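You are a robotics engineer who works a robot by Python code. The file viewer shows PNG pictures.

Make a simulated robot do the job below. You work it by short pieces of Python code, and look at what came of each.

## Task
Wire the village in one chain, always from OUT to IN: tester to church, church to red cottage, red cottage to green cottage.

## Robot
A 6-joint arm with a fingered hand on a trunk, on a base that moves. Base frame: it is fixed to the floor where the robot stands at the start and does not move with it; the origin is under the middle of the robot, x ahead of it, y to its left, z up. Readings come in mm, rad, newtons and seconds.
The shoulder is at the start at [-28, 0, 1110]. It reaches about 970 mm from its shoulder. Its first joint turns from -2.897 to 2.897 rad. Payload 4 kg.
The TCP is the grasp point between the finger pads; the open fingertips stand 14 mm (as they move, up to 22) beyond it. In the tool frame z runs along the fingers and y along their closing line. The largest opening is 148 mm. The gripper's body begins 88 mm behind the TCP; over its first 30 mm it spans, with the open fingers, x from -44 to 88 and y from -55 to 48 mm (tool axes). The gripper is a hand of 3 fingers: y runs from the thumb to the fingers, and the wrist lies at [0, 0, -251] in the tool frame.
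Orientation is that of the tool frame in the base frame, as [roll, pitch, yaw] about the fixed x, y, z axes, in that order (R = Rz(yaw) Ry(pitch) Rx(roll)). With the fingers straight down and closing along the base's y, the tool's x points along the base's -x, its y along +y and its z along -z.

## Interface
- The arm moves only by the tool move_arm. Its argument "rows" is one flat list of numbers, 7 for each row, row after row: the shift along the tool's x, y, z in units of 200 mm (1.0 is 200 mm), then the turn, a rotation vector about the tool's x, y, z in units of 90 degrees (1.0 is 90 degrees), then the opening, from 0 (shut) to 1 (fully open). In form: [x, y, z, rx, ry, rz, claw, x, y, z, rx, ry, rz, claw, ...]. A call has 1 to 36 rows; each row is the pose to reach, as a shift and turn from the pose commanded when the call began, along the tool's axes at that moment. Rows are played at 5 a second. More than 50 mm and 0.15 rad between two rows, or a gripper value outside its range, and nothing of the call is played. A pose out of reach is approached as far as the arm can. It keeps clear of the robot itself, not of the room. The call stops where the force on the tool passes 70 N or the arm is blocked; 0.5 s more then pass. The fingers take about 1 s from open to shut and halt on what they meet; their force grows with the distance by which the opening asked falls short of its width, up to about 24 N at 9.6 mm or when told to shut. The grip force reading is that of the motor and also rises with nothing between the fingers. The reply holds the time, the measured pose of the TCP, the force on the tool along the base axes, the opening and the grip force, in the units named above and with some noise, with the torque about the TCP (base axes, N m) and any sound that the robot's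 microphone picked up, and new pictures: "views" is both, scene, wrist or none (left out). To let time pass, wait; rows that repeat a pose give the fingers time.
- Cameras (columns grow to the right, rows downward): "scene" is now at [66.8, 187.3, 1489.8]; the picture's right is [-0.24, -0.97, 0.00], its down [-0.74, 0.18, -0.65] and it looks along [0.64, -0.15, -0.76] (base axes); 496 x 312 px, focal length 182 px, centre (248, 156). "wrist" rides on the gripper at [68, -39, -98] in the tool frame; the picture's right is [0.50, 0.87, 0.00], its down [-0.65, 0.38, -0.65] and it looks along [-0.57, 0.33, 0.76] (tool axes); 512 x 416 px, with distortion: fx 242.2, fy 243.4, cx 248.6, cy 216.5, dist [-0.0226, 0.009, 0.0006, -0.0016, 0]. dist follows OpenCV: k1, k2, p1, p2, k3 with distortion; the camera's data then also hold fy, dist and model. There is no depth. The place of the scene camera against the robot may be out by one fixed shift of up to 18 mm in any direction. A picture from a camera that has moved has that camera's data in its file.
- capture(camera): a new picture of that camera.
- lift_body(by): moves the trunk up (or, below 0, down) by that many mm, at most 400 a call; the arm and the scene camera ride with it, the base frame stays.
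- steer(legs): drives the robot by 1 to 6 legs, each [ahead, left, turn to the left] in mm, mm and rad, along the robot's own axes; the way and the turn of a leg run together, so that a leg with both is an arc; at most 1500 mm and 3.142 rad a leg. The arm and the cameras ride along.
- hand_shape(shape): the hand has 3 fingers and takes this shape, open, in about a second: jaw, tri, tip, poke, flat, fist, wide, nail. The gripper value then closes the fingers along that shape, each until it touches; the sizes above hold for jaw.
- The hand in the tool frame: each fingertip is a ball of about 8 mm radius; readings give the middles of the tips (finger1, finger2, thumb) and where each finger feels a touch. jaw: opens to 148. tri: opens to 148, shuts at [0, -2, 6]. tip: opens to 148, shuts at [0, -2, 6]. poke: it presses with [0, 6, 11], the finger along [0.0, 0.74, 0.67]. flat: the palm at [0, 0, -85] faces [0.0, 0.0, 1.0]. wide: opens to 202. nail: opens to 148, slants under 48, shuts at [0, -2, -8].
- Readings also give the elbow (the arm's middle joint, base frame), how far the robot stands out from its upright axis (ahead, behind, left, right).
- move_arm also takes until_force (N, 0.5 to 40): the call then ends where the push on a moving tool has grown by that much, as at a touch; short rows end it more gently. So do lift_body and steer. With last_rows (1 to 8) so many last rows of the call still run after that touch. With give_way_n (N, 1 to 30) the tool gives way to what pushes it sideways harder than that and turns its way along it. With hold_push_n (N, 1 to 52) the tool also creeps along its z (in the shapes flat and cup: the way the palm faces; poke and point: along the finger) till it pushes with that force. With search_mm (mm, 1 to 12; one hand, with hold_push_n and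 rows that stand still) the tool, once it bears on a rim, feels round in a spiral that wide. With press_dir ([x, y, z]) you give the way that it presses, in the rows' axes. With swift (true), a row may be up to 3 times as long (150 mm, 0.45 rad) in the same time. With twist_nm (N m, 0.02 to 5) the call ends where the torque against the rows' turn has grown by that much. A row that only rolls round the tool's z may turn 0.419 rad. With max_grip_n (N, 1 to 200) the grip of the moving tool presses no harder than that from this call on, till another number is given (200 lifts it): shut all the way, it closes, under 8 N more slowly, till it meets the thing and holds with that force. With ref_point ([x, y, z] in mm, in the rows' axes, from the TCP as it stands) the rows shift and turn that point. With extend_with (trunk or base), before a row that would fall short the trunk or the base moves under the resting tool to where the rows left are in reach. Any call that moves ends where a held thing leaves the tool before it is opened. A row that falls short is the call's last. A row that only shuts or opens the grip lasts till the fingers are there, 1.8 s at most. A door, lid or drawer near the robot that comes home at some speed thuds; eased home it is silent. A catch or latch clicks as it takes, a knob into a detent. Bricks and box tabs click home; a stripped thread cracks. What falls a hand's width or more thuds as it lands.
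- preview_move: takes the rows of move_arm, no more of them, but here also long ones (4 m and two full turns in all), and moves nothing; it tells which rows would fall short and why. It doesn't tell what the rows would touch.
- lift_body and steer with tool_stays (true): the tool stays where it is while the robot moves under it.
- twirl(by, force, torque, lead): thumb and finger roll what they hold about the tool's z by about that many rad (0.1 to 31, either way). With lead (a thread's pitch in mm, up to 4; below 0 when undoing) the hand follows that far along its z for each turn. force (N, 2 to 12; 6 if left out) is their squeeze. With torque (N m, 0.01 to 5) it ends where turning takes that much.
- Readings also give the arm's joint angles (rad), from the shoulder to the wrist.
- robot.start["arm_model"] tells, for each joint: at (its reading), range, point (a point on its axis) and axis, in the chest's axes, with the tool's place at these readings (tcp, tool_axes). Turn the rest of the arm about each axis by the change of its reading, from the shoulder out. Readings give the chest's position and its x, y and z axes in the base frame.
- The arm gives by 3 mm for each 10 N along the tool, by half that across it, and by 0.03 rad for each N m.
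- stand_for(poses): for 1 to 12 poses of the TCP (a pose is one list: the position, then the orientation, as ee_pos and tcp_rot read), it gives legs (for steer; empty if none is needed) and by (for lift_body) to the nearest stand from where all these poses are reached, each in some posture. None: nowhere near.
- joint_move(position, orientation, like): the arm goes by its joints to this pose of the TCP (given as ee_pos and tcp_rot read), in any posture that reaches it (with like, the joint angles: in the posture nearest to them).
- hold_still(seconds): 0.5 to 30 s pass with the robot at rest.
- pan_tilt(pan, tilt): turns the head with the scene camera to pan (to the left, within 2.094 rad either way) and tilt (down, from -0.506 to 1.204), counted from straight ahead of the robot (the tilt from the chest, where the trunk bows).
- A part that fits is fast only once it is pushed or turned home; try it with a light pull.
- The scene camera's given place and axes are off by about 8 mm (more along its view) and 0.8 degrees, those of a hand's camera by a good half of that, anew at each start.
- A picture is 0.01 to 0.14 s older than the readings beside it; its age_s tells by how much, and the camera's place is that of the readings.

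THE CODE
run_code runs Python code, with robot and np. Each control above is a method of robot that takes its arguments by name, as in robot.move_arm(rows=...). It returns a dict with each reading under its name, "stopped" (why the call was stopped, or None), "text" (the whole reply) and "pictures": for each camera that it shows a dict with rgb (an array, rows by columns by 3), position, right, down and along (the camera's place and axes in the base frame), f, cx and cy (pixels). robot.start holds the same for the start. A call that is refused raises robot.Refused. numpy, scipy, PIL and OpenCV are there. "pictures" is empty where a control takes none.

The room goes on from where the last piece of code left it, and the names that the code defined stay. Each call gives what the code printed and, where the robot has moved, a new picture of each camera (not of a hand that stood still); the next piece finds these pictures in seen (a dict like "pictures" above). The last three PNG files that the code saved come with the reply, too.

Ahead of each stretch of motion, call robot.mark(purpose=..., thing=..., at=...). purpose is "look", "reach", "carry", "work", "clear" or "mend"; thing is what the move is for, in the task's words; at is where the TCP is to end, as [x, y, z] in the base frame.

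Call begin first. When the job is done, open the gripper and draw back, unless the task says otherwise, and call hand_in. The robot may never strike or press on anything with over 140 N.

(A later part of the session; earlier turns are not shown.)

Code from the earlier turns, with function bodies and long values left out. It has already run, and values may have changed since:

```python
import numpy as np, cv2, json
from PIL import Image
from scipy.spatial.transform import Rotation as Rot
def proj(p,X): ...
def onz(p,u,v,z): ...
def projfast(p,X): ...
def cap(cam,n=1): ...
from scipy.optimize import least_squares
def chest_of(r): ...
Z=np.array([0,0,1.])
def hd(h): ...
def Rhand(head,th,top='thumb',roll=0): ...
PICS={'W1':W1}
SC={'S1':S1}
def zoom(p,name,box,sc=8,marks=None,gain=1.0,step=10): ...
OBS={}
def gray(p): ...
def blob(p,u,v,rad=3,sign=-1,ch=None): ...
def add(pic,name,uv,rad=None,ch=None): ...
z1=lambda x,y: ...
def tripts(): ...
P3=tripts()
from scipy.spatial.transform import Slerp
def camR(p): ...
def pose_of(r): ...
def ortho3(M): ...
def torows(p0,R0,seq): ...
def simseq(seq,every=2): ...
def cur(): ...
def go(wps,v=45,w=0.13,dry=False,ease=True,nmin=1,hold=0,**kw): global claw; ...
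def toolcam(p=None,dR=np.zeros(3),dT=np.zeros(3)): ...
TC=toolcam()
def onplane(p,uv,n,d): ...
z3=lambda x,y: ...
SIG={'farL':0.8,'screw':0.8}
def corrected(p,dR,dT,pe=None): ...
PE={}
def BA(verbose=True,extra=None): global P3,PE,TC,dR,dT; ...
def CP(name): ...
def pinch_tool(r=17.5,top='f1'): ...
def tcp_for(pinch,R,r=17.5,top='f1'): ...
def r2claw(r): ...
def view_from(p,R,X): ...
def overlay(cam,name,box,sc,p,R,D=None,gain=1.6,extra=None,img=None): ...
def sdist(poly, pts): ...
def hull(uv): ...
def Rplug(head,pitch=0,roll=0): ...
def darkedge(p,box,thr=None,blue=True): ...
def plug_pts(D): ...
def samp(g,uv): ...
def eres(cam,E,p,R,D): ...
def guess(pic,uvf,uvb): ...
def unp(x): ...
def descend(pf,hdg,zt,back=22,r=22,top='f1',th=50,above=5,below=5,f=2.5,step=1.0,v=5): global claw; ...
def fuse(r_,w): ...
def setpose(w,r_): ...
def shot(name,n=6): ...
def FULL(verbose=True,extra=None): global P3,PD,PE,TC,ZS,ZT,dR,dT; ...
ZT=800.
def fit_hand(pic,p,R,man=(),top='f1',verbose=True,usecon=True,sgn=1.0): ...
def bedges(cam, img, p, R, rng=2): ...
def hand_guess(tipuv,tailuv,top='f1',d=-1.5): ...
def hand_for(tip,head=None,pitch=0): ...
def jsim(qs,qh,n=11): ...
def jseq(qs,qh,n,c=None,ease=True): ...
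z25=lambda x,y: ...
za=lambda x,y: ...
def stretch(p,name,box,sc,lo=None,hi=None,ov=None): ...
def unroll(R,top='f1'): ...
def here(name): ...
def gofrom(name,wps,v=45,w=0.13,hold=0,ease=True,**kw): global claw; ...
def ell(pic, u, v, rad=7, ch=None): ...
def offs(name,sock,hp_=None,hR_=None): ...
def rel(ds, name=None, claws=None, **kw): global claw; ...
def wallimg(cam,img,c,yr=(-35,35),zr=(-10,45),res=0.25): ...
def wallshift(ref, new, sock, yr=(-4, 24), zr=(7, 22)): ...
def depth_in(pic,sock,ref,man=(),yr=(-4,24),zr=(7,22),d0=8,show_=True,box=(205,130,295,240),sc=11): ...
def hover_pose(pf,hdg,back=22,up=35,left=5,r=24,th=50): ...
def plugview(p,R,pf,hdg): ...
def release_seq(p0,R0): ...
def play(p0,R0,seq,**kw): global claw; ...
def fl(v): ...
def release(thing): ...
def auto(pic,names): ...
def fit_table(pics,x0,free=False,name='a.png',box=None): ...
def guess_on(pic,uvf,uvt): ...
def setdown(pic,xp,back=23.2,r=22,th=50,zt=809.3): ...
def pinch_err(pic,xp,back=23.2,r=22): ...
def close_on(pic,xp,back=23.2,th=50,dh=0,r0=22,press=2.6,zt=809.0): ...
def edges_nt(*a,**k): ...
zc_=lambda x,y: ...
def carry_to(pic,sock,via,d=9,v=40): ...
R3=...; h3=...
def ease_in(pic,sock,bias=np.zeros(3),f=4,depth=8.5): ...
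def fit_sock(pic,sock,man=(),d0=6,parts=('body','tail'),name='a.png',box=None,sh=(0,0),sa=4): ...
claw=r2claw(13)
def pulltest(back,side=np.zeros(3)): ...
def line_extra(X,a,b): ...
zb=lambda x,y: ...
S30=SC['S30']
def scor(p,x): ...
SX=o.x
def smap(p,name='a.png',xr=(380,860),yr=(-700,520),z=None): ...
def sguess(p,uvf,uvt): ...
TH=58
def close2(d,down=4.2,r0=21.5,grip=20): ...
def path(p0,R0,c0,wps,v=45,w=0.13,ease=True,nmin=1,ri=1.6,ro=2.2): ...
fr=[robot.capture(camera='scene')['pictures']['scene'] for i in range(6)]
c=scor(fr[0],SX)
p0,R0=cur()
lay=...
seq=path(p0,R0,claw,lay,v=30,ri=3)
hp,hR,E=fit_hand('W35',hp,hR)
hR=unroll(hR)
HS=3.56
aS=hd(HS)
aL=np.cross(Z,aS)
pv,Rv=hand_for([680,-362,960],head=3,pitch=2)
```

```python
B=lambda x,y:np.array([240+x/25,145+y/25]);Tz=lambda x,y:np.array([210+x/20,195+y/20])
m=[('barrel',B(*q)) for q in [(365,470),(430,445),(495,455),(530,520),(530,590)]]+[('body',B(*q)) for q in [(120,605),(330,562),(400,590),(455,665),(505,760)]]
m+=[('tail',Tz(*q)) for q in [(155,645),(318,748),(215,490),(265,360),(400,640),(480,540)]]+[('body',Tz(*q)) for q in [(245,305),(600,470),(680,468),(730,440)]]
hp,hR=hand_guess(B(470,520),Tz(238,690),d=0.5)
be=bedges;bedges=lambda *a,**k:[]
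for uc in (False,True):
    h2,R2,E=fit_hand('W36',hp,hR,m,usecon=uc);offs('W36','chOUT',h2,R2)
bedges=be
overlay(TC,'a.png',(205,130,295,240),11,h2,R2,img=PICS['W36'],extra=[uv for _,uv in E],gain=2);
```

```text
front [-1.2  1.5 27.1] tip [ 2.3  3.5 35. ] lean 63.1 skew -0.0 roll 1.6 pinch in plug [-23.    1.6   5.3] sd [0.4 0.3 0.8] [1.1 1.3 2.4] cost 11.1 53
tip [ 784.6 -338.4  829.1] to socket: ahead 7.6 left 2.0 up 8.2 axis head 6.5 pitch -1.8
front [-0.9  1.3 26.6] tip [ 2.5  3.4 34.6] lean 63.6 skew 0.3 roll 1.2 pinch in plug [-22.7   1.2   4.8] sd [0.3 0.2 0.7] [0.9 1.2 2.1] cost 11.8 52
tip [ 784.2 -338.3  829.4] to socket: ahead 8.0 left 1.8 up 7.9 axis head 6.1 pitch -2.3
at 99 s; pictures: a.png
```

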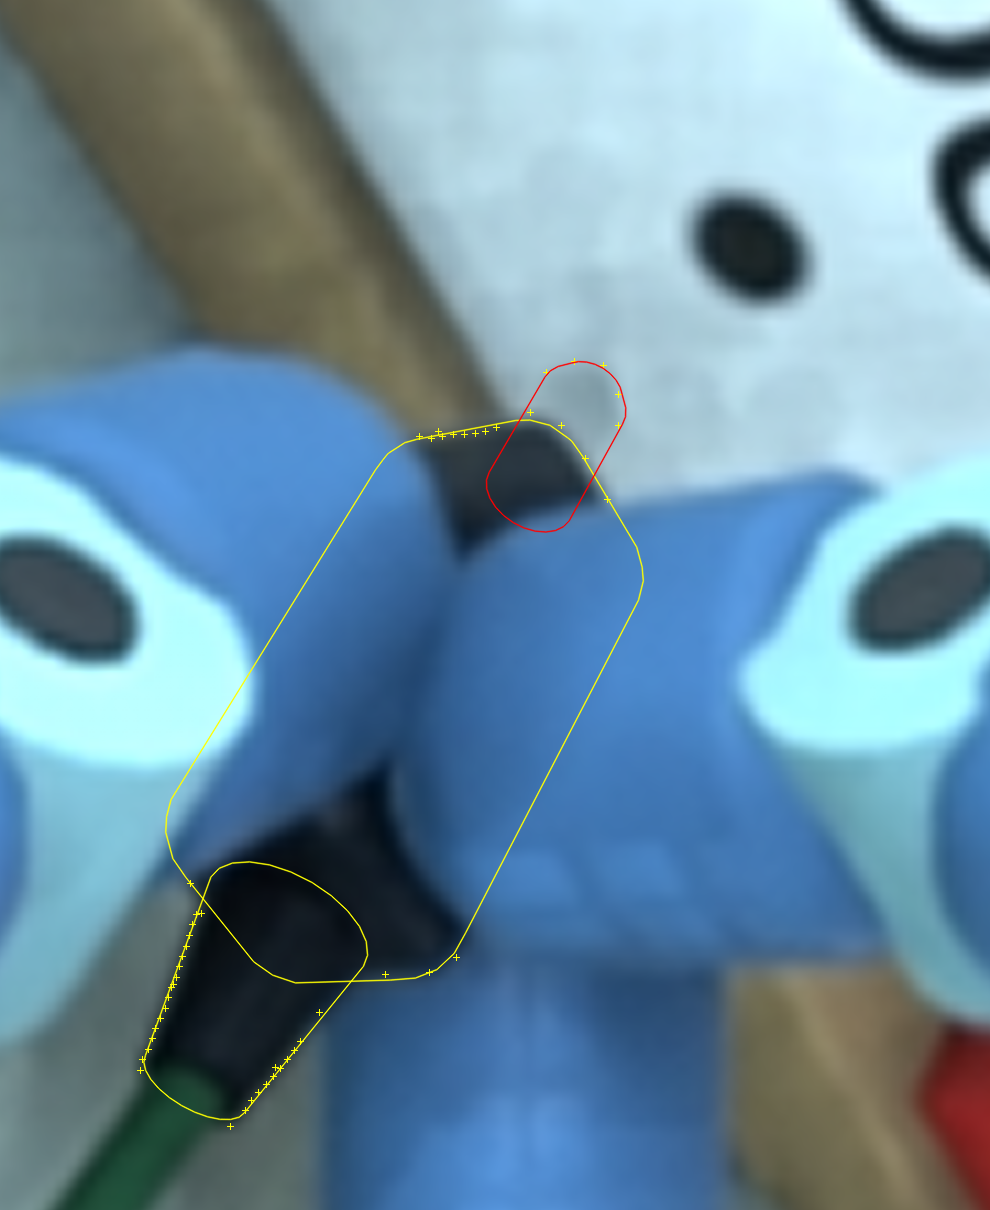

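```python
hp,hR=h2,unroll(R2)
pT,RT=hand_for(P3['chOUT']-aS*5)
gofrom('W36',[(pT,RT,claw)],v=4,w=0.03);shot('W37')
auto('W37',[('chOUT',8,None)]);print(OBS[('W37','chOUT')])
overlay(TC,'a.png',(205,130,295,240),11,hp,hR,img=PICS['W37'],extra=proj(CP('W37'),P3['chOUT']),gain=1.9);offs('W37','chOUT')
```

```text
t: 100.7
ee_pos: [754.5, -334.5, 850.7]
tcp_rot: [2.349, -0.886, 0.99]
force: [-0.4, -0.2, 0.3]
ft_torque: [-0.06, -0.02, -0.02]
gripper_width: 15.1
grasp_force: 9.1
shape: jaw
fingertips: [[4.3, 1.5, 0.0], [-10.7, 7.0, 4.2], [0.1, -13.4, 4.7]]
touch: [-, [-9.0, 2.4, 4.2], [-3.0, -8.4, 4.7]]
joint angles: [0.684, 0.892, 0.0, 1.817, -0.911, -0.962, 1.389]
elbow: [436.7, -238.5, 1276.8]
joints allow a turn about the tool's z of: [1.571, -4.363]
trunk travel left (down, up): [-261.0, 56.0]
robot x, y, heading: [194.7, -39.5, -0.0]
stands out: [577.0, 287.0, 350.0, 365.0]
chest position: [133.9, -40.4, 1114.0]
chest axes: [[0.9893, 0.0023, -0.146], [-0.0024, 1.0, 0.0], [0.146, 0.0004, 0.9893]]
head pan, tilt: [-0.237, 0.859]
W37 chOUT [ 0.6 -0.1]
(260.6253765728904, 162.68105729643753)
tip [ 787.3 -334.8  839.2] to socket: ahead 4.7 left -1.4 up -1.9 axis head 3.9 pitch 0.1
at 101 s; pictures: scene, wrist, a.png
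```

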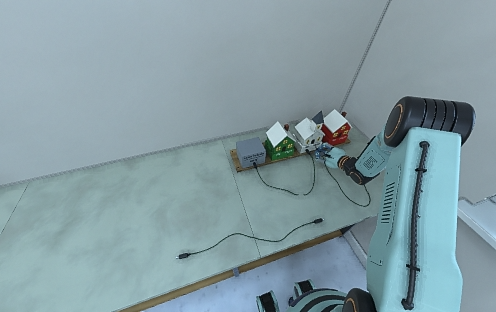

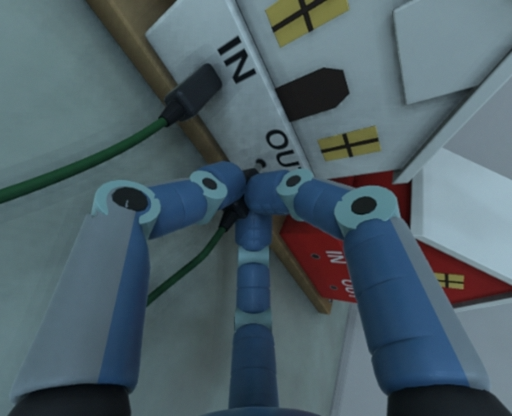

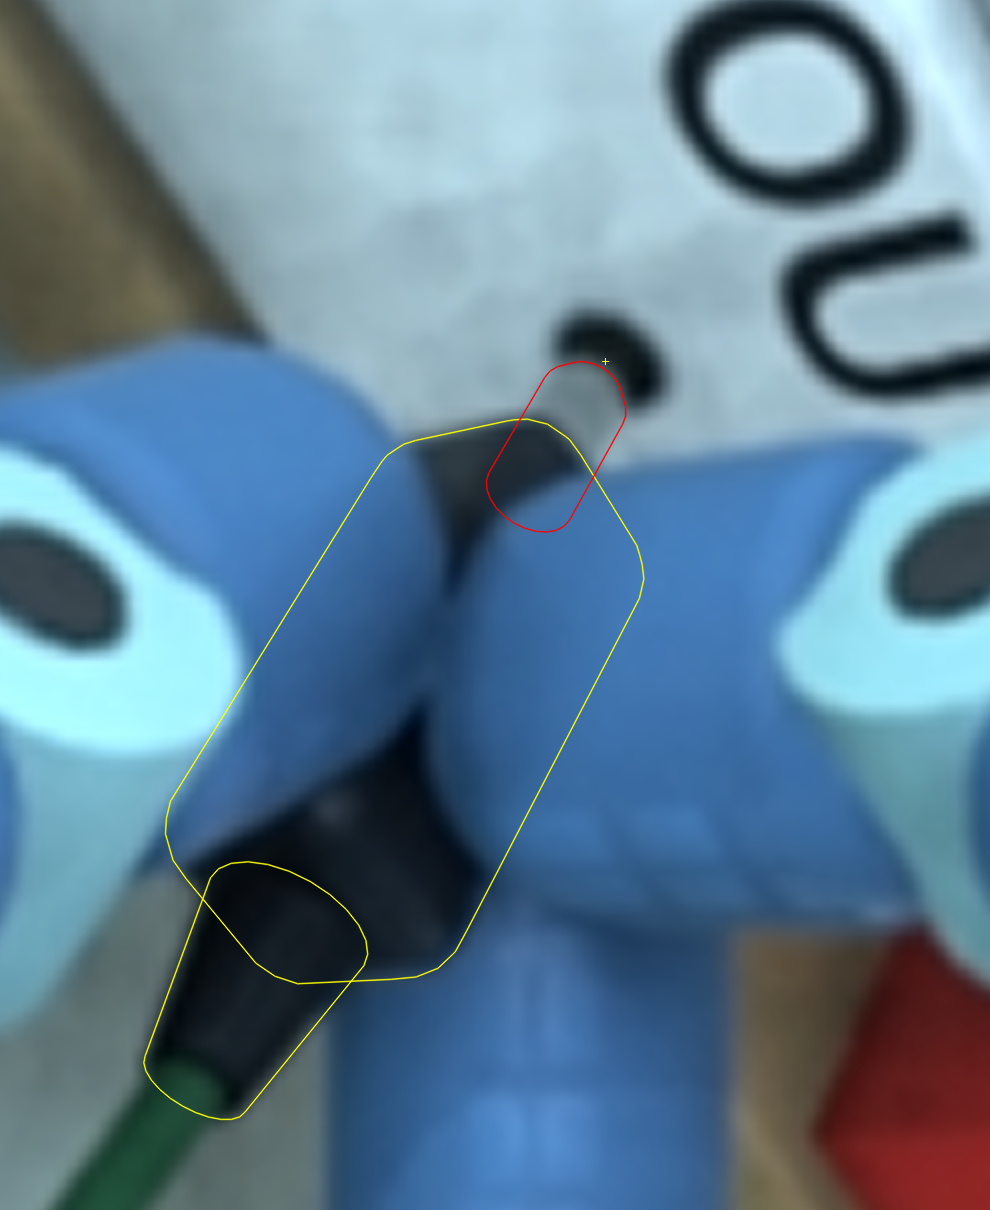

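```python
del OBS[('W37','chOUT')]
def cross_fit(pic,name,rad=6):
    # centre of a window: point symmetry of the pane/bars about it
    w=PICS[pic];cam=CP(pic);c=P3[name];ys,zs=np.mgrid[-rad:rad+.1:.4,-rad:rad+.1:.4];off=ys.reshape(-1,1)*aL+zs.reshape(-1,1)*Z
    g=w['rgbf'][...,0]+w['rgbf'][...,1]
    def f(x):
        cc=c+aL*x[0]+Z*x[1];return samp(g,projfast(cam,cc+off)[None])[0]-samp(g,projfast(cam,cc-off)[None])[0]
    o=least_squares(f,[0.,0.],jac=lambda x:np.stack([(f(x+d)-f(x-d))/.2 for d in np.eye(2)*.1],1))
    uv=projfast(cam,c+aL*o.x[0]+Z*o.x[1])[0];print(pic,name,uv.round(1),o.x.round(2),round(np.sqrt(2*o.cost/len(off)),1));return tuple(uv)
for pic,n in (('W36','chWR'),('W37','chWR'),('W37','chWL'),('W36','redWT'),('W37','redWT'),('W30','chWL'),('W26','chWL'),('W22','chWL'),('W27','chWL'),('W18','chWL'),('W18','chWR'),('W18','redWT')):
    OBS[(pic,n)]=cross_fit(pic,n,5 if (pic,n)==('W37','chWL') else 6)
for n in ('chWR','chWL','redWT'): SIG[n]=0.3
auto('W36',[('redIN',5,0),('redOUT',4,0)]);auto('W37',[('redIN',5,0),('redOUT',4,0)])
FULL(verbose=False,extra=line_extra);print(PE['W36'],PE['W37'])
offs('W36','chOUT');offs('W37','chOUT')
h3,R3,E=fit_hand('W37',hp,hR,[('tail',np.array([205+X/11,130+Y/11])) for X,Y in [(140,1062),(228,1120)]]+[('barrel',np.array([205+X/11,130+Y/11])) for X,Y in [(562,365),(590,358),(615,380),(622,410)]]);offs('W37','chOUT',h3,R3)
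overlay(TC,'a.png',(235,145,280,190),22,h3,R3,img=PICS['W37'],extra=proj(CP('W37'),P3['chOUT']),gain=1.9);
```

```text
W36 chWR [367.2 134.2] [-0.56 -0.54] 9.7
W37 chWR [347.3 145.4] [-0.69 -0.25] 6.5
W37 chWL [304.   10.3] [-0.19 -0.49] 125.8
Traceback (most recent call last):
  File "code87", line 12, in <module>
    OBS[(pic,n)]=cross_fit(pic,n,5 if (pic,n)==('W37','chWL') else 6)
                 ~~~~~~~~~^^^^^^^^^^^^^^^^^^^^^^^^^^^^^^^^^^^^^^^^^^^
  File "code87", line 5, in cross_fit
    w=PICS[pic];cam=CP(pic);c=P3[name];ys,zs=np.mgrid[-rad:rad+.1:.4,-rad:rad+.1:.4];off=ys.reshape(-1,1)*aL+zs.reshape(-1,1)*Z
                              ~~^^^^^^
KeyError: 'redWT'
at 101 s; pictures: none, as the robot has not moved
```

```python
del OBS[('W37','chWL')]
for pic,n in (('W30','chWL'),('W26','chWL'),('W22','chWL'),('W27','chWL'),('W18','chWL'),('W18','chWR')):
    OBS[(pic,n)]=cross_fit(pic,n,6)
auto('W27',[('chOUT',6,None)])
for n in ('chWR','chWL'): SIG[n]=0.35
auto('W36',[('redIN',5,0),('redOUT',4,0)]);auto('W37',[('redIN',5,0),('redOUT',4,0)])
FULL(verbose=False,extra=line_extra);print(PE['W36'],PE['W37'])
offs('W36','chOUT');offs('W37','chOUT')
h3,R3,E=fit_hand('W37',hp,hR,[('tail',np.array([205+X/11,130+Y/11])) for X,Y in [(140,1062),(228,1120)]]+[('barrel',np.array([205+X/11,130+Y/11])) for X,Y in [(562,365),(590,358),(615,380),(622,410)]]);offs('W37','chOUT',h3,R3)
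overlay(TC,'a.png',(235,145,280,190),22,h3,R3,img=PICS['W37'],extra=proj(CP('W37'),P3['chOUT']),gain=1.9);
```

```text
W30 chWL [310.8 133.8] [-0.37 -0.58] 26.8
W26 chWL [322.9 142.7] [-0.26 -0.54] 44.6
W22 chWL [357.8 128.9] [-0.55 -0.92] 7.6
W27 chWL [356.4 135.3] [-0.32 -0.75] 11.0
W18 chWL [434.7 127.8] [-1.19 -0.69] 10.8
W18 chWR [443.1 154.4] [-1.72 -0.45] 10.2
W27 chOUT [-0.3  0.2]
W36 redIN [-0.3  0. ]
W36 redOUT [-0.3  0.1]
W37 redIN [0.3 0.2]
W37 redOUT [0.4 0.2]
dR [-0.0068, 0.0023, -0.0019] [0.0013, 0.001, 0.0013] dT [-5.9   0.88  2.64] [0.45 0.31 0.67] cost 25.9 ZT 799.3 {'L': 29.98, 'W': 12.95, 'H': 12.86, 'rc': 3.41, 'Lb': 8.86, 'rb': 2.47, 'Ls': 9.72, 'rs0': 4.13, 'rs1': 2.57}
farL [801.4 379.2  83.2]
farR [ 736.4 -157.9  -96.6]
nearR [ 453.8 -190.3  -90.7]
chIN [ 788.8 -282.2  837.4] [0.5 0.4 0.6]
chOUT [ 792.1 -336.   837.4] [0.6 0.4 0.6]
grIN [ 779.2 -127.5  837.3] [0.5 0.4 0.6]
grOUT [ 782.5 -181.4  837.4] [0.5 0.5 0.6]
redIN [ 798.3 -436.8  837.3] [0.7 0.7 0.6]
redOUT [ 801.6 -490.6  837.4] [0.7 0.9 0.6]
tester [771.6  -4.8 837.5] [0.5 0.4 0.7]
[ 0.176 -0.341  0.712 -0.    -0.     0.   ] [-0.016  0.065 -0.191  0.     0.     0.   ]
tip [ 784.1 -338.3  829.5] to socket: ahead 8.1 left 1.8 up 7.9 axis head 6.2 pitch -2.3
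tip [ 787.3 -334.8  839. ] to socket: ahead 4.7 left -1.5 up -1.7 axis head 3.9 pitch 0.1
front [-1.2  1.4 27.5] tip [ 2.3  3.4 35.4] lean 63.1 skew -0.3 roll -2.2 pinch in plug [-23.2   1.8   5.3] sd [0.4 0.2 0.8] [1.  1.1 2.4] cost 6.4 48
tip [ 787.9 -334.8  838.5] to socket: ahead 4.1 left -1.4 up -1.1 axis head 4.4 pitch 0.6
at 101 s; pictures: a.png
```

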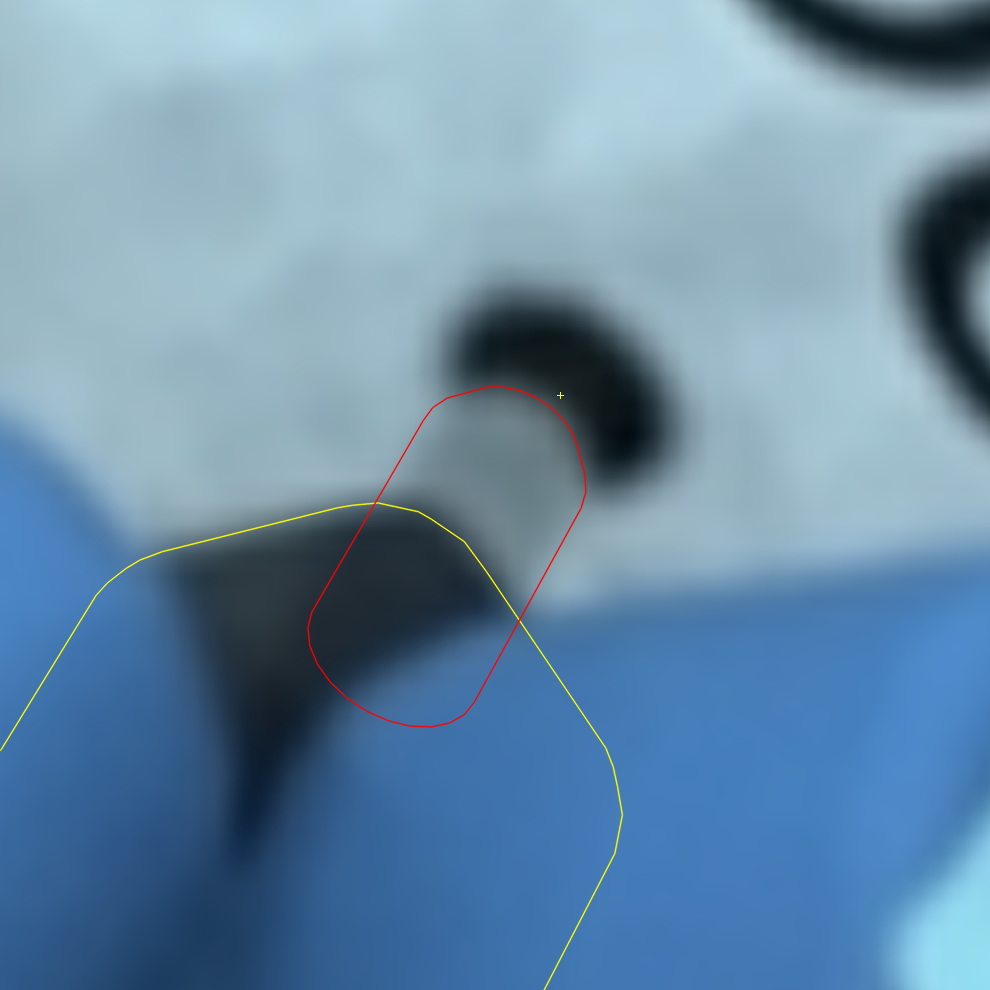

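```python
hp,hR=(hp+h3)/2,unroll(ortho3(hR+R3))
lat=-aL*1.35-Z*1.5
robot.mark(purpose='work',thing='plug into the church OUT',at=fl(here('W37')[0]+aS*13.5+lat))
rel([aS*.5+lat*.7,aS*1.5+lat]+[aS*d+lat for d in np.arange(2.7,13.6,1.2)],until_force=4)
shot('W38');offs('W38','chOUT')
overlay(TC,'a.png',(205,130,295,240),11,hp,hR,img=PICS['W38'],extra=proj(CP('W38'),P3['chOUT']),gain=2);zoom(PICS['W38'],'b.png',(235,140,285,190),20,gain=2);
```

```text
t: 103.3
ee_pos: [763.5, -336.8, 851.2]
tcp_rot: [2.349, -0.886, 0.99]
force: [-1.1, -0.1, -0.6]
ft_torque: [-0.01, -0.01, -0.02]
gripper_width: 16.1
grasp_force: 19.6
shape: jaw
fingertips: [[0.3, 1.2, -0.7], [-10.7, 7.0, 4.2], [-0.2, -11.6, 4.0]]
touch: [[-3.8, -0.3, 4.8], [-8.6, 3.2, 5.3], [-1.9, -8.4, 4.0]]
joint angles: [0.675, 0.899, 0.0, 1.789, -0.911, -0.946, 1.407]
elbow: [436.4, -237.4, 1276.3]
joints allow a turn about the tool's z of: [1.571, -4.363]
trunk travel left (down, up): [-261.0, 56.0]
robot x, y, heading: [194.7, -39.5, -0.0]
stands out: [585.0, 287.0, 350.0, 367.0]
chest position: [133.8, -40.5, 1114.0]
chest axes: [[0.9893, 0.0024, -0.146], [-0.0024, 1.0, 0.0], [0.146, 0.0003, 0.9893]]
head pan, tilt: [-0.237, 0.859]
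stopped in row 11: the force on the tool changed by as much as was asked; the commanded pose now lies on the row's line, as far along as the tool got
tip [ 796.3 -336.4  839.2] to socket: ahead -4.3 left 0.6 up -1.8 axis head 4.1 pitch 0.4
at 103 s; pictures: scene, wrist, a.png, b.png
```

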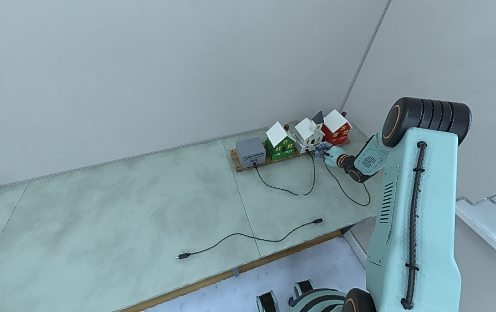

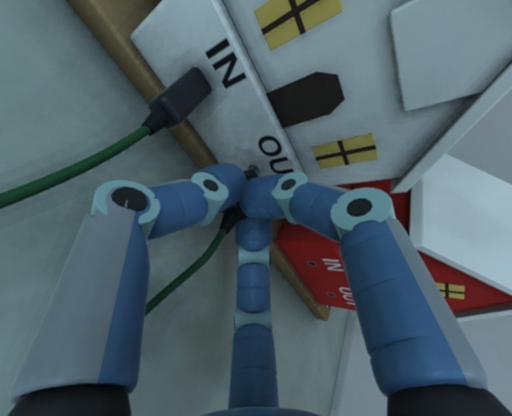

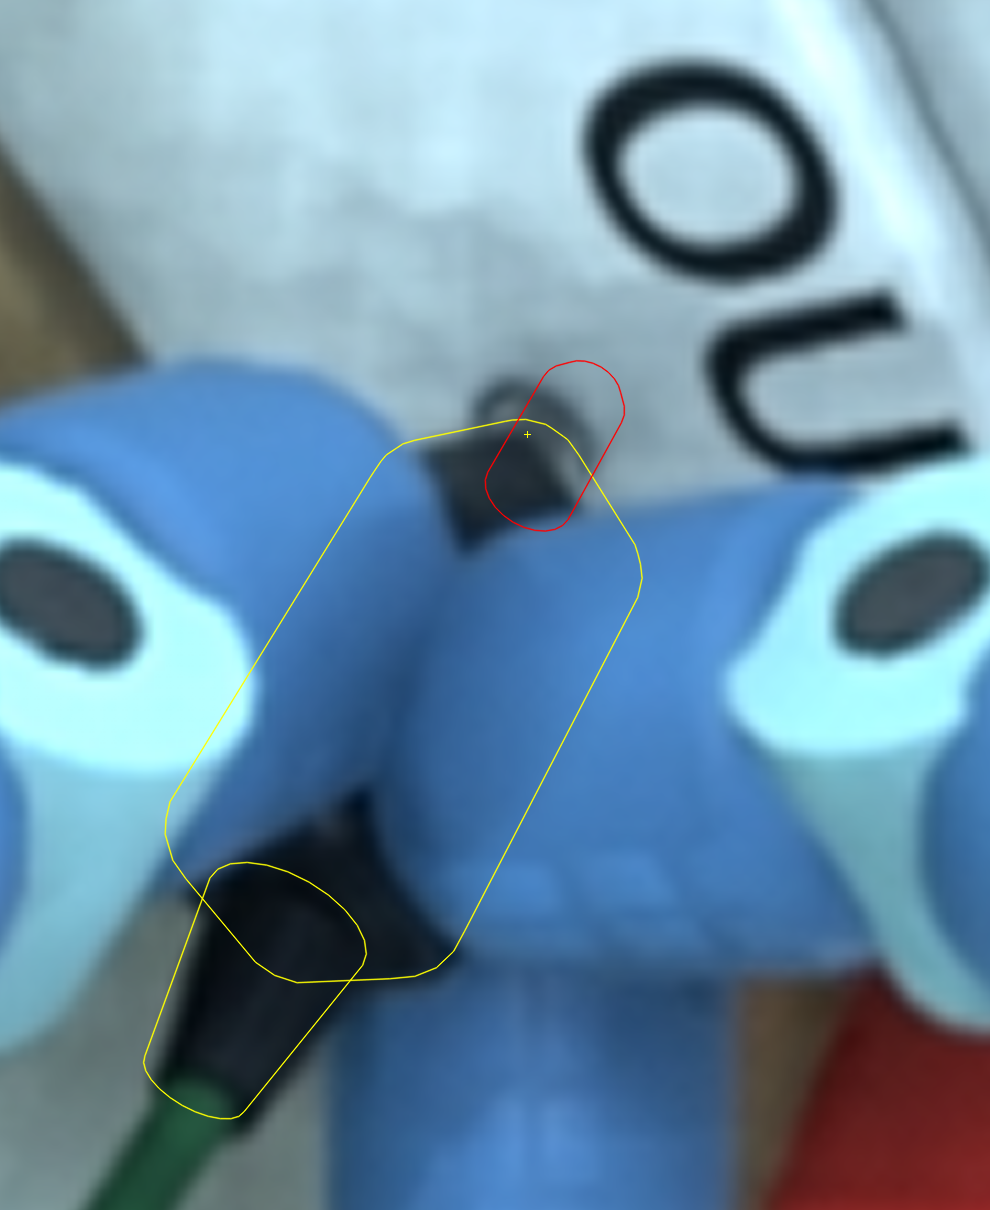

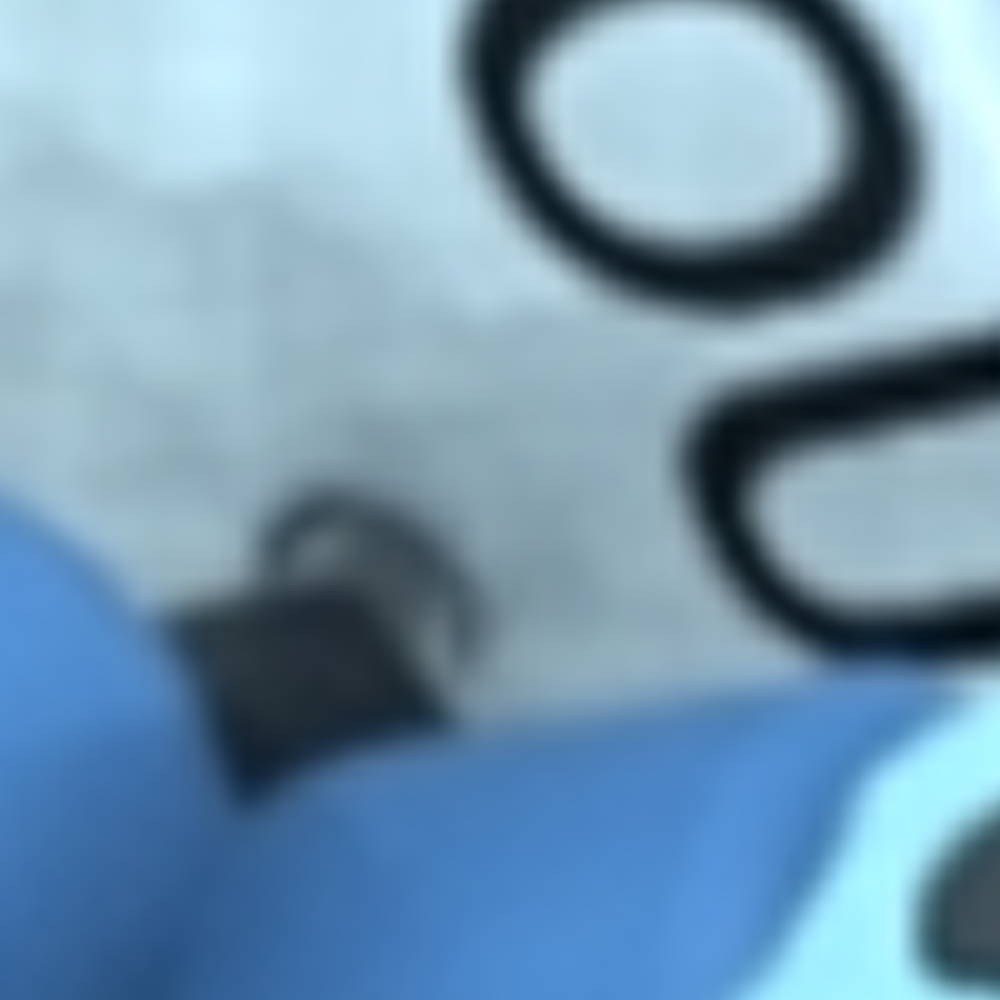

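```python
print(cur(), claw)
```

```text
(array([ 763.5, -336.8,  851.2]), array([[ 0.347,  0.284,  0.894],
       [ 0.529, -0.846,  0.064],
       [ 0.775,  0.45 , -0.444]])) 0.05405405405405406
at 103 s; pictures: none, as the robot has not moved
```

```python
w=shot('W39')
zoom(w,'a.png',(130,130,370,330),4,gain=1.3)
Image.fromarray(w['rgb']).save('b.png')
print(hp,hR)
```

```text
[-1.087  1.359 27.062] [[ 0.389  0.5    0.774]
 [ 0.225 -0.866  0.447]
 [ 0.893  0.    -0.449]]
at 103 s; pictures: a.png, b.png
```

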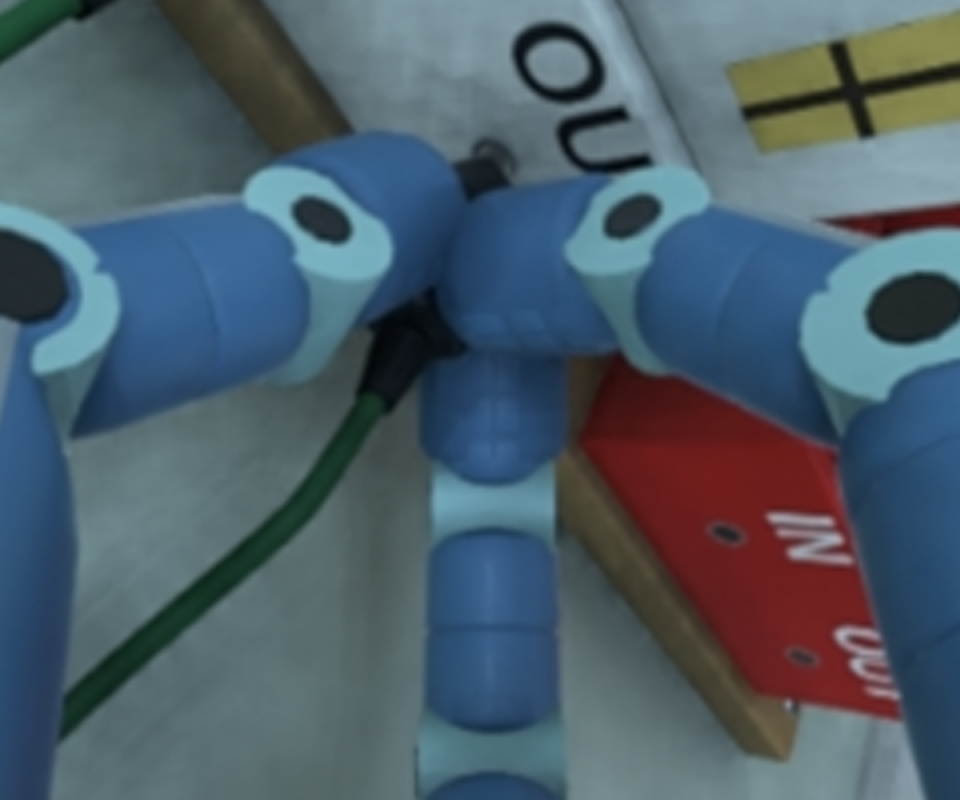

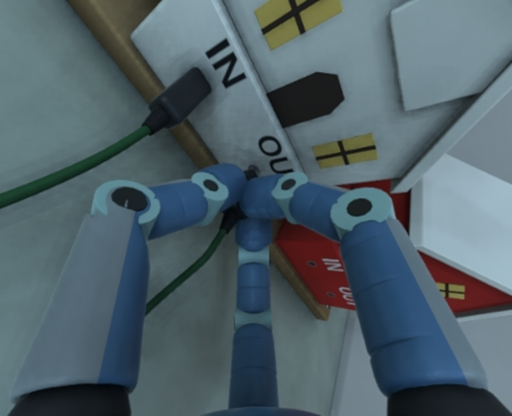

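```python
p0,_=cur()
robot.mark(purpose='work',thing='plug into the church OUT',at=fl(p0+aS*15-Z*1.8))
r=rel([aS*d-Z*1.8*min(1,d/4) for d in [2,4,6,8,10,12,13.5,15,16,16]],until_force=20)
w=shot('W40');zoom(w,'a.png',(170,130,330,270),6,gain=1.4)
```

```text
t: 105.4
ee_pos: [771.4, -336.1, 849.7]
tcp_rot: [2.357, -0.885, 0.981]
force: [-17.8, 1.1, 2.9]
ft_torque: [0.03, 0.08, 0.02]
gripper_width: 16.9
grasp_force: 20.5
shape: jaw
fingertips: [[1.4, -0.2, -2.2], [-10.7, 7.0, 4.2], [0.3, -12.8, 4.0]]
touch: [[-1.7, -2.8, 6.3], [-9.2, 3.1, 4.3], [-1.8, -7.8, 4.2]]
joint angles: [0.661, 0.909, 0.0, 1.759, -0.911, -0.923, 1.426]
elbow: [444.7, -235.4, 1272.5]
joints allow a turn about the tool's z of: [1.571, -4.363]
trunk travel left (down, up): [-261.0, 56.0]
robot x, y, heading: [194.5, -39.5, -0.0]
stands out: [593.0, 288.0, 350.0, 367.0]
chest position: [133.2, -40.3, 1113.4]
chest axes: [[0.9895, 0.0021, -0.1442], [-0.0022, 1.0, -0.0001], [0.1442, 0.0004, 0.9896]]
head pan, tilt: [-0.237, 0.859]
heard: snap
at 105 s; pictures: scene, wrist, a.png
```

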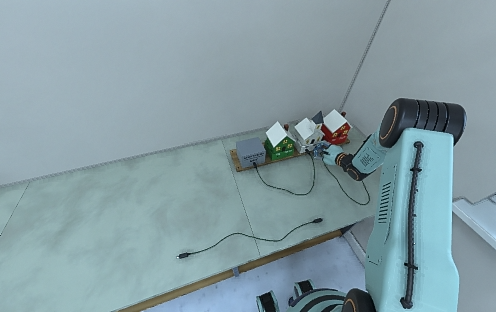

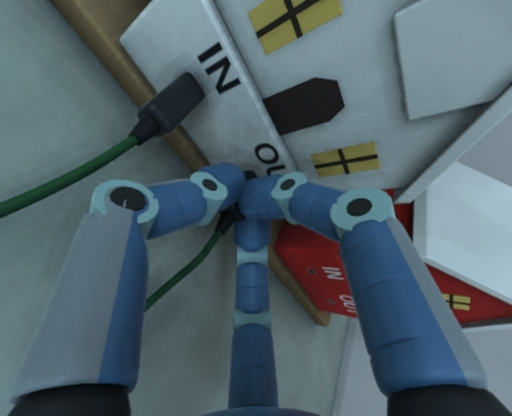

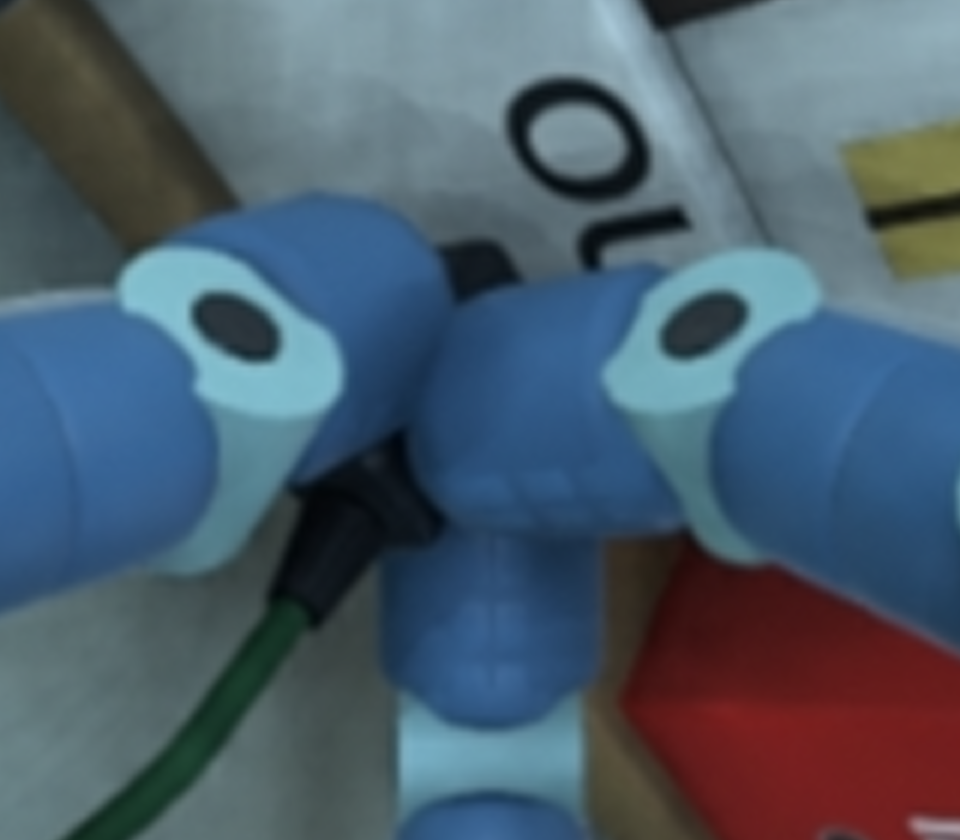

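```python
p0,_=cur()
robot.mark(purpose='work',thing='light pull on the plug in the church OUT',at=fl(p0-aS*2.5))
r=pulltest(10.5)
w=shot('W41');zoom(w,'a.png',(170,130,330,270),6,gain=1.4)
```

```text
t: 106.7
ee_pos: [770.4, -336.1, 849.7]
tcp_rot: [2.346, -0.891, 0.992]
force: [2.5, 1.5, 2.8]
mean force: [2.01, 1.86, 2.08]
ft_torque: [0.0, -0.09, 0.01]
gripper_width: 16.1
grasp_force: 20.0
shape: jaw
fingertips: [[0.6, 0.9, -2.1], [-9.9, 8.5, 3.8], [0.7, -11.8, 4.0]]
touch: [[-2.9, 1.0, 6.5], [-7.0, 4.3, 3.7], [-2.1, -7.6, 4.1]]
joint angles: [0.667, 0.911, 0.0, 1.766, -0.909, -0.941, 1.415]
elbow: [440.4, -239.6, 1268.2]
joints allow a turn about the tool's z of: [1.571, -4.363]
trunk travel left (down, up): [-261.0, 56.0]
robot x, y, heading: [194.7, -39.5, -0.0]
stands out: [593.0, 287.0, 350.0, 367.0]
chest position: [135.2, -40.4, 1114.2]
chest axes: [[0.9893, 0.0024, -0.146], [-0.0025, 1.0, -0.0002], [0.146, 0.0006, 0.9893]]
head pan, tilt: [-0.237, 0.859]
at 107 s; pictures: scene, wrist, a.png
```

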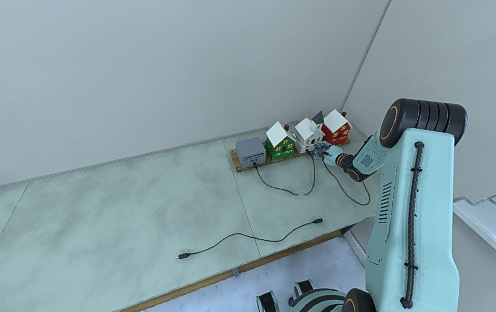

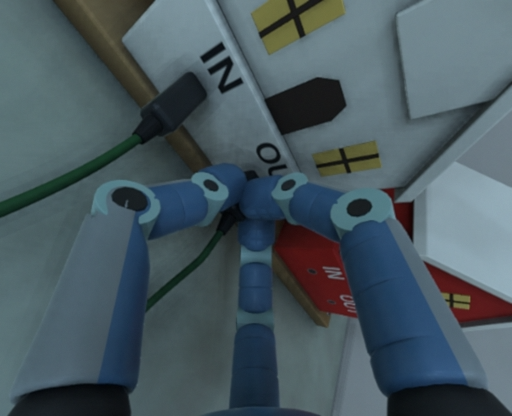

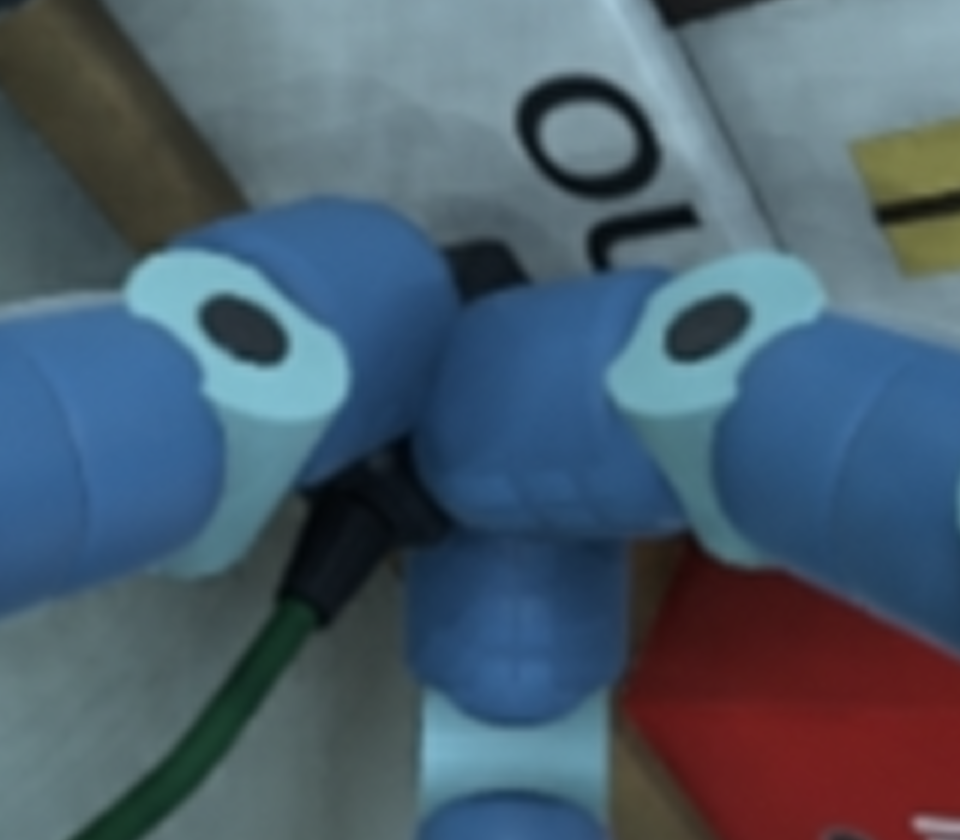

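```python
r=release('plug in the church OUT')
w=shot('W42');s=cap('scene',6)
zoom(w,'a.png',(100,60,400,320),3,gain=1.3)
zoom(s,'b.png',(280,110,400,230),8,gain=1.3)
```

```text
t: 108.2
ee_pos: [750.5, -337.6, 870.9]
tcp_rot: [2.35, -0.887, 0.99]
force: [0.6, 0.0, 0.8]
ft_torque: [0.02, -0.03, 0.01]
gripper_width: 32.5
grasp_force: 0.1
shape: jaw
fingertips: [[20.0, 10.1, 4.7], [-21.1, 13.0, 5.6], [0.4, -24.2, 6.4]]
joint angles: [0.696, 0.841, 0.0, 1.848, -0.934, -0.953, 1.414]
elbow: [425.9, -232.2, 1296.1]
joints allow a turn about the tool's z of: [1.571, -4.363]
trunk travel left (down, up): [-261.0, 56.0]
robot x, y, heading: [194.6, -39.5, -0.0]
stands out: [582.0, 287.0, 350.0, 367.0]
chest position: [135.2, -40.6, 1114.1]
chest axes: [[0.9893, 0.0023, -0.146], [-0.0024, 1.0, 0.0], [0.146, 0.0004, 0.9893]]
head pan, tilt: [-0.237, 0.859]
at 108 s; pictures: scene, wrist, a.png, b.png
```

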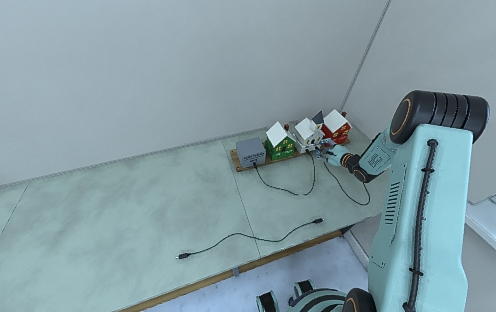

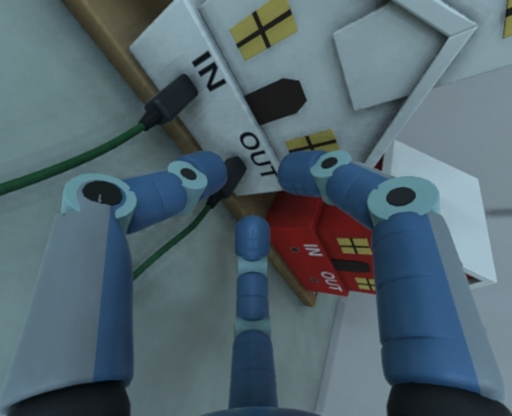

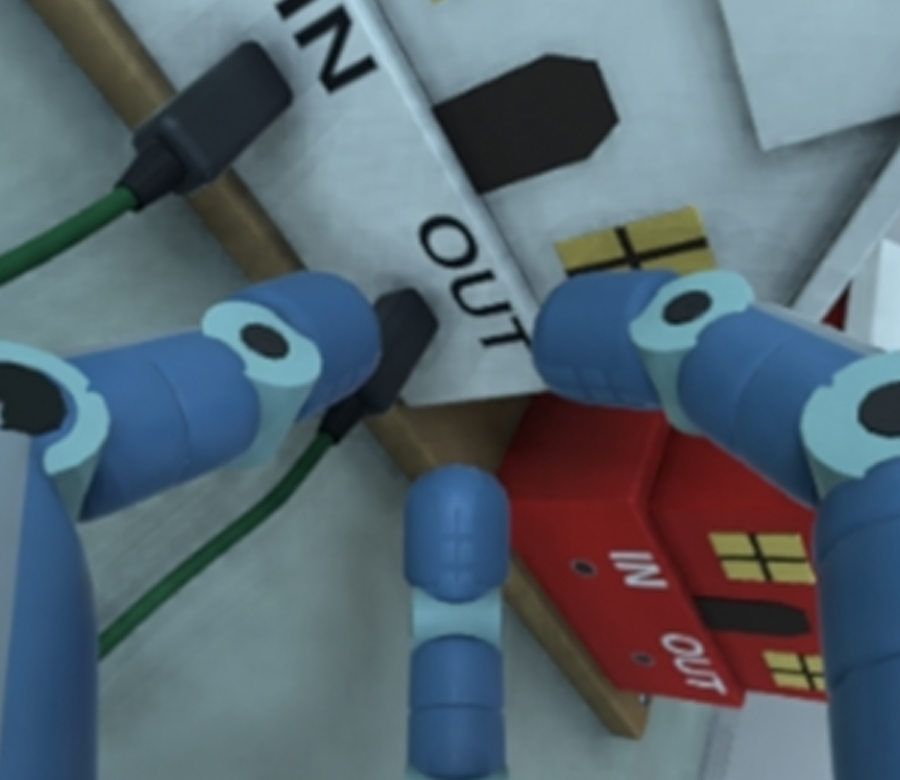

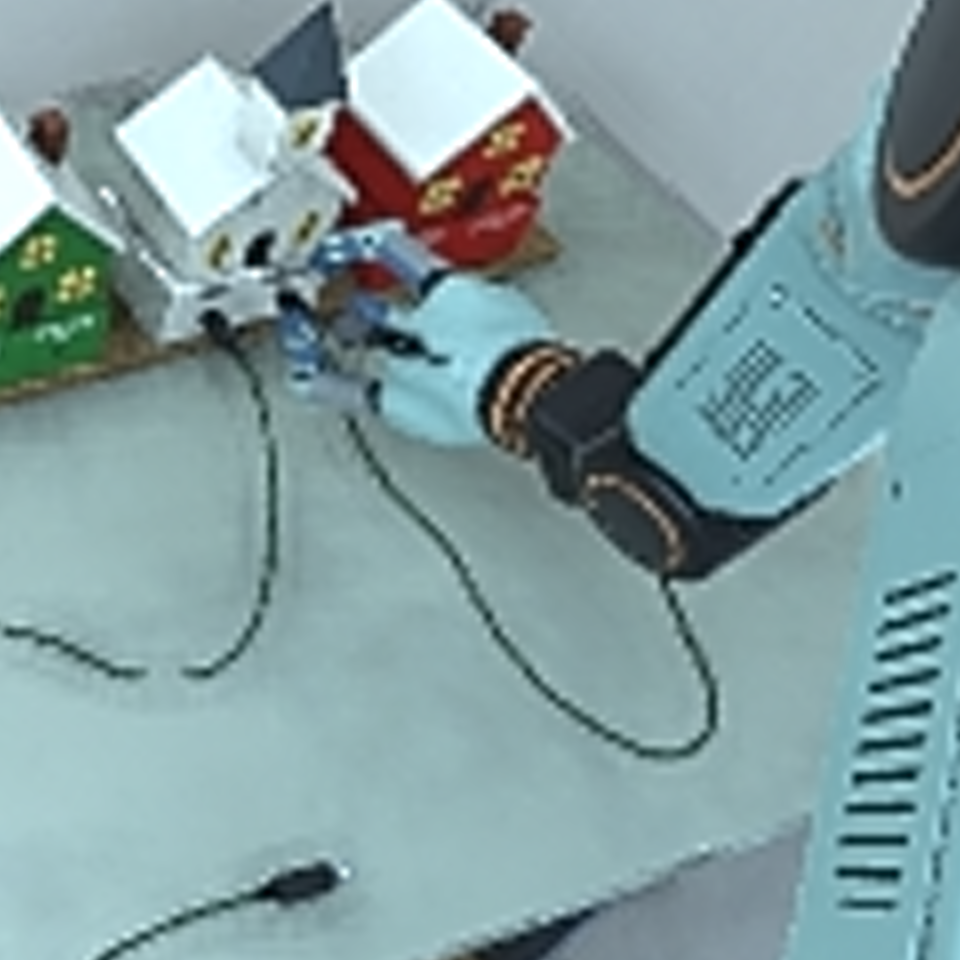

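```python
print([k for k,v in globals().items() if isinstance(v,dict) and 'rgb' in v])
print([k for k in PICS if not k.startswith('W')])
smap(s,'a.png',xr=(380,860),yr=(-700,100))
c=scor(s,SX)
for uv in [(363.2,182.5),(366,188),(369,195),(368,202),(363,204.3),(352,199),(342,189),(335,178),(324,163)]:
    print(uv,onz(c,*uv,ZT+2).round(0))
```

```text
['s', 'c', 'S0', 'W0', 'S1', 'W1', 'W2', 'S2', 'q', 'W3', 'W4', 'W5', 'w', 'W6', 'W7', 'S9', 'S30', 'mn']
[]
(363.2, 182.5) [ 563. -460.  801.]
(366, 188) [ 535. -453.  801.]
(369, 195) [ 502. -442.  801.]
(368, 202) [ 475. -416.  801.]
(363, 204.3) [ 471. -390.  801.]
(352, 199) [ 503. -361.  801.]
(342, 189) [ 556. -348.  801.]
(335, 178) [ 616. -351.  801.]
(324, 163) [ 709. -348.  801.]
at 108 s; pictures: a.png
```

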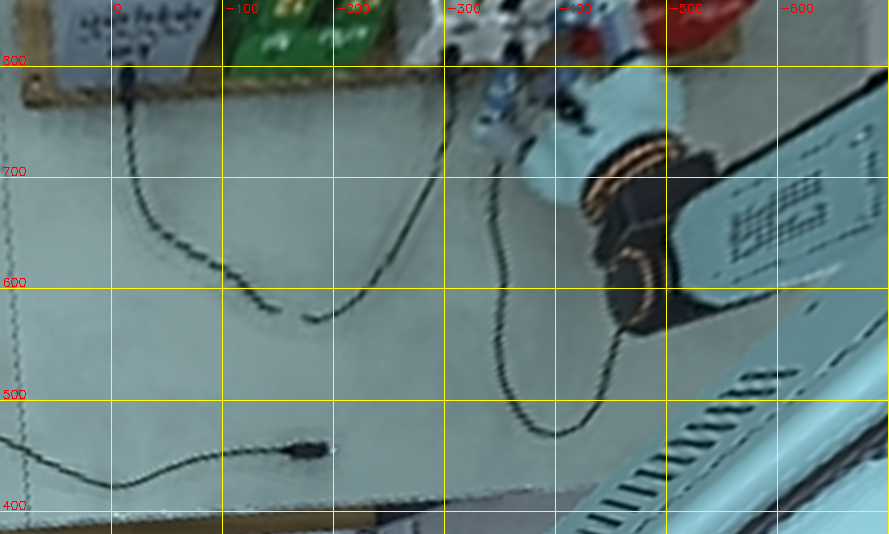

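```python
smap(S30,'a.png',xr=(380,860),yr=(-700,100))
print(S30['position'],s['position'])
for hdg in (-15,0,10):
    pH,RH=hover_pose((660,-488),hdg,22,32,10,th=TH);print(hdg,pH.round(0),plugview(pH,RH,(660,-488),hdg))
```

```text
[ 259.1  147.5 1489.8] [ 259.   147.6 1489.8]
-15 [ 620. -467.  855.] [[242.0, 160.0], [236.0, 168.0], [226.0, 182.0], [215.0, 197.0], [207.0, 208.0]]
0 [ 616. -478.  855.] [[242.0, 160.0], [236.0, 168.0], [226.0, 182.0], [215.0, 197.0], [207.0, 208.0]]
10 [ 615. -486.  855.] [[242.0, 160.0], [236.0, 168.0], [226.0, 182.0], [215.0, 197.0], [207.0, 208.0]]
at 108 s; pictures: a.png
```

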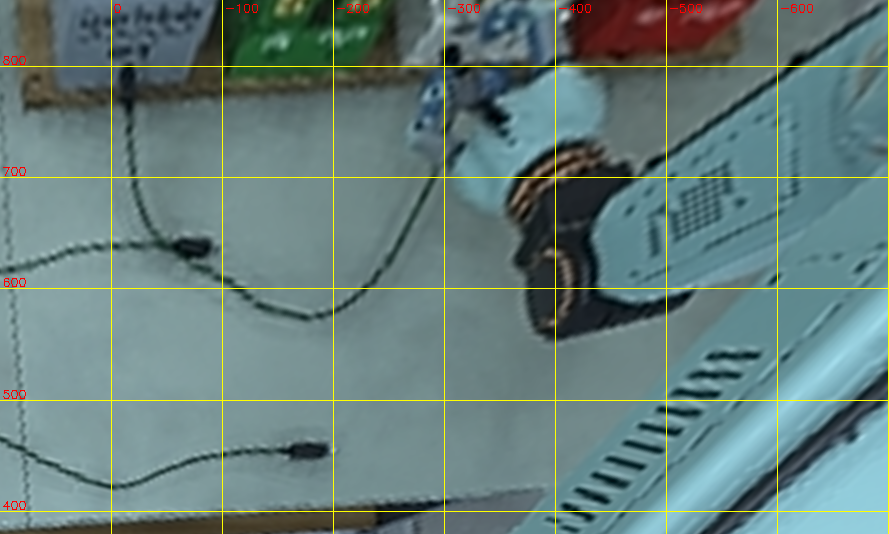

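```python
pH,RH=hover_pose((655,-488),-3,22,34,10,th=TH)
p0,R0=cur()
wps=[(np.array([690,-392,884.]),Slerp([0,1],Rot.from_matrix([R0,RH]))(0.45).as_matrix(),r2claw(24)),(pH,RH,r2claw(24))]
go(wps,v=40,dry=True);
```

```text
0 [ 741. -345.  874.] [ 0.72  0.83  0.    1.86 -0.95 -0.95  1.42] 0.0 wrist [ 518. -360.  987.]
2 [ 687. -395.  884.] [ 0.85  0.79  0.    1.9  -1.06 -0.95  1.46] 0.0 wrist [ 467. -398. 1006.]
4 [ 634. -450.  871.] [ 0.99  0.83  0.    1.87 -1.17 -0.96  1.49] 0.0 wrist [ 419. -443. 1000.]
6 [ 612. -476.  857.] [ 1.04  0.87  0.    1.83 -1.21 -0.96  1.51] 0.0 wrist [ 399. -465.  990.]
7 every row is in reach
fingertips at the last pose, as now bent (base frame): [[628.0, -476.0, 874.0], [609.0, -496.0, 844.0], [611.0, -454.0, 844.0]]
at 108 s; pictures: scene, wrist
```

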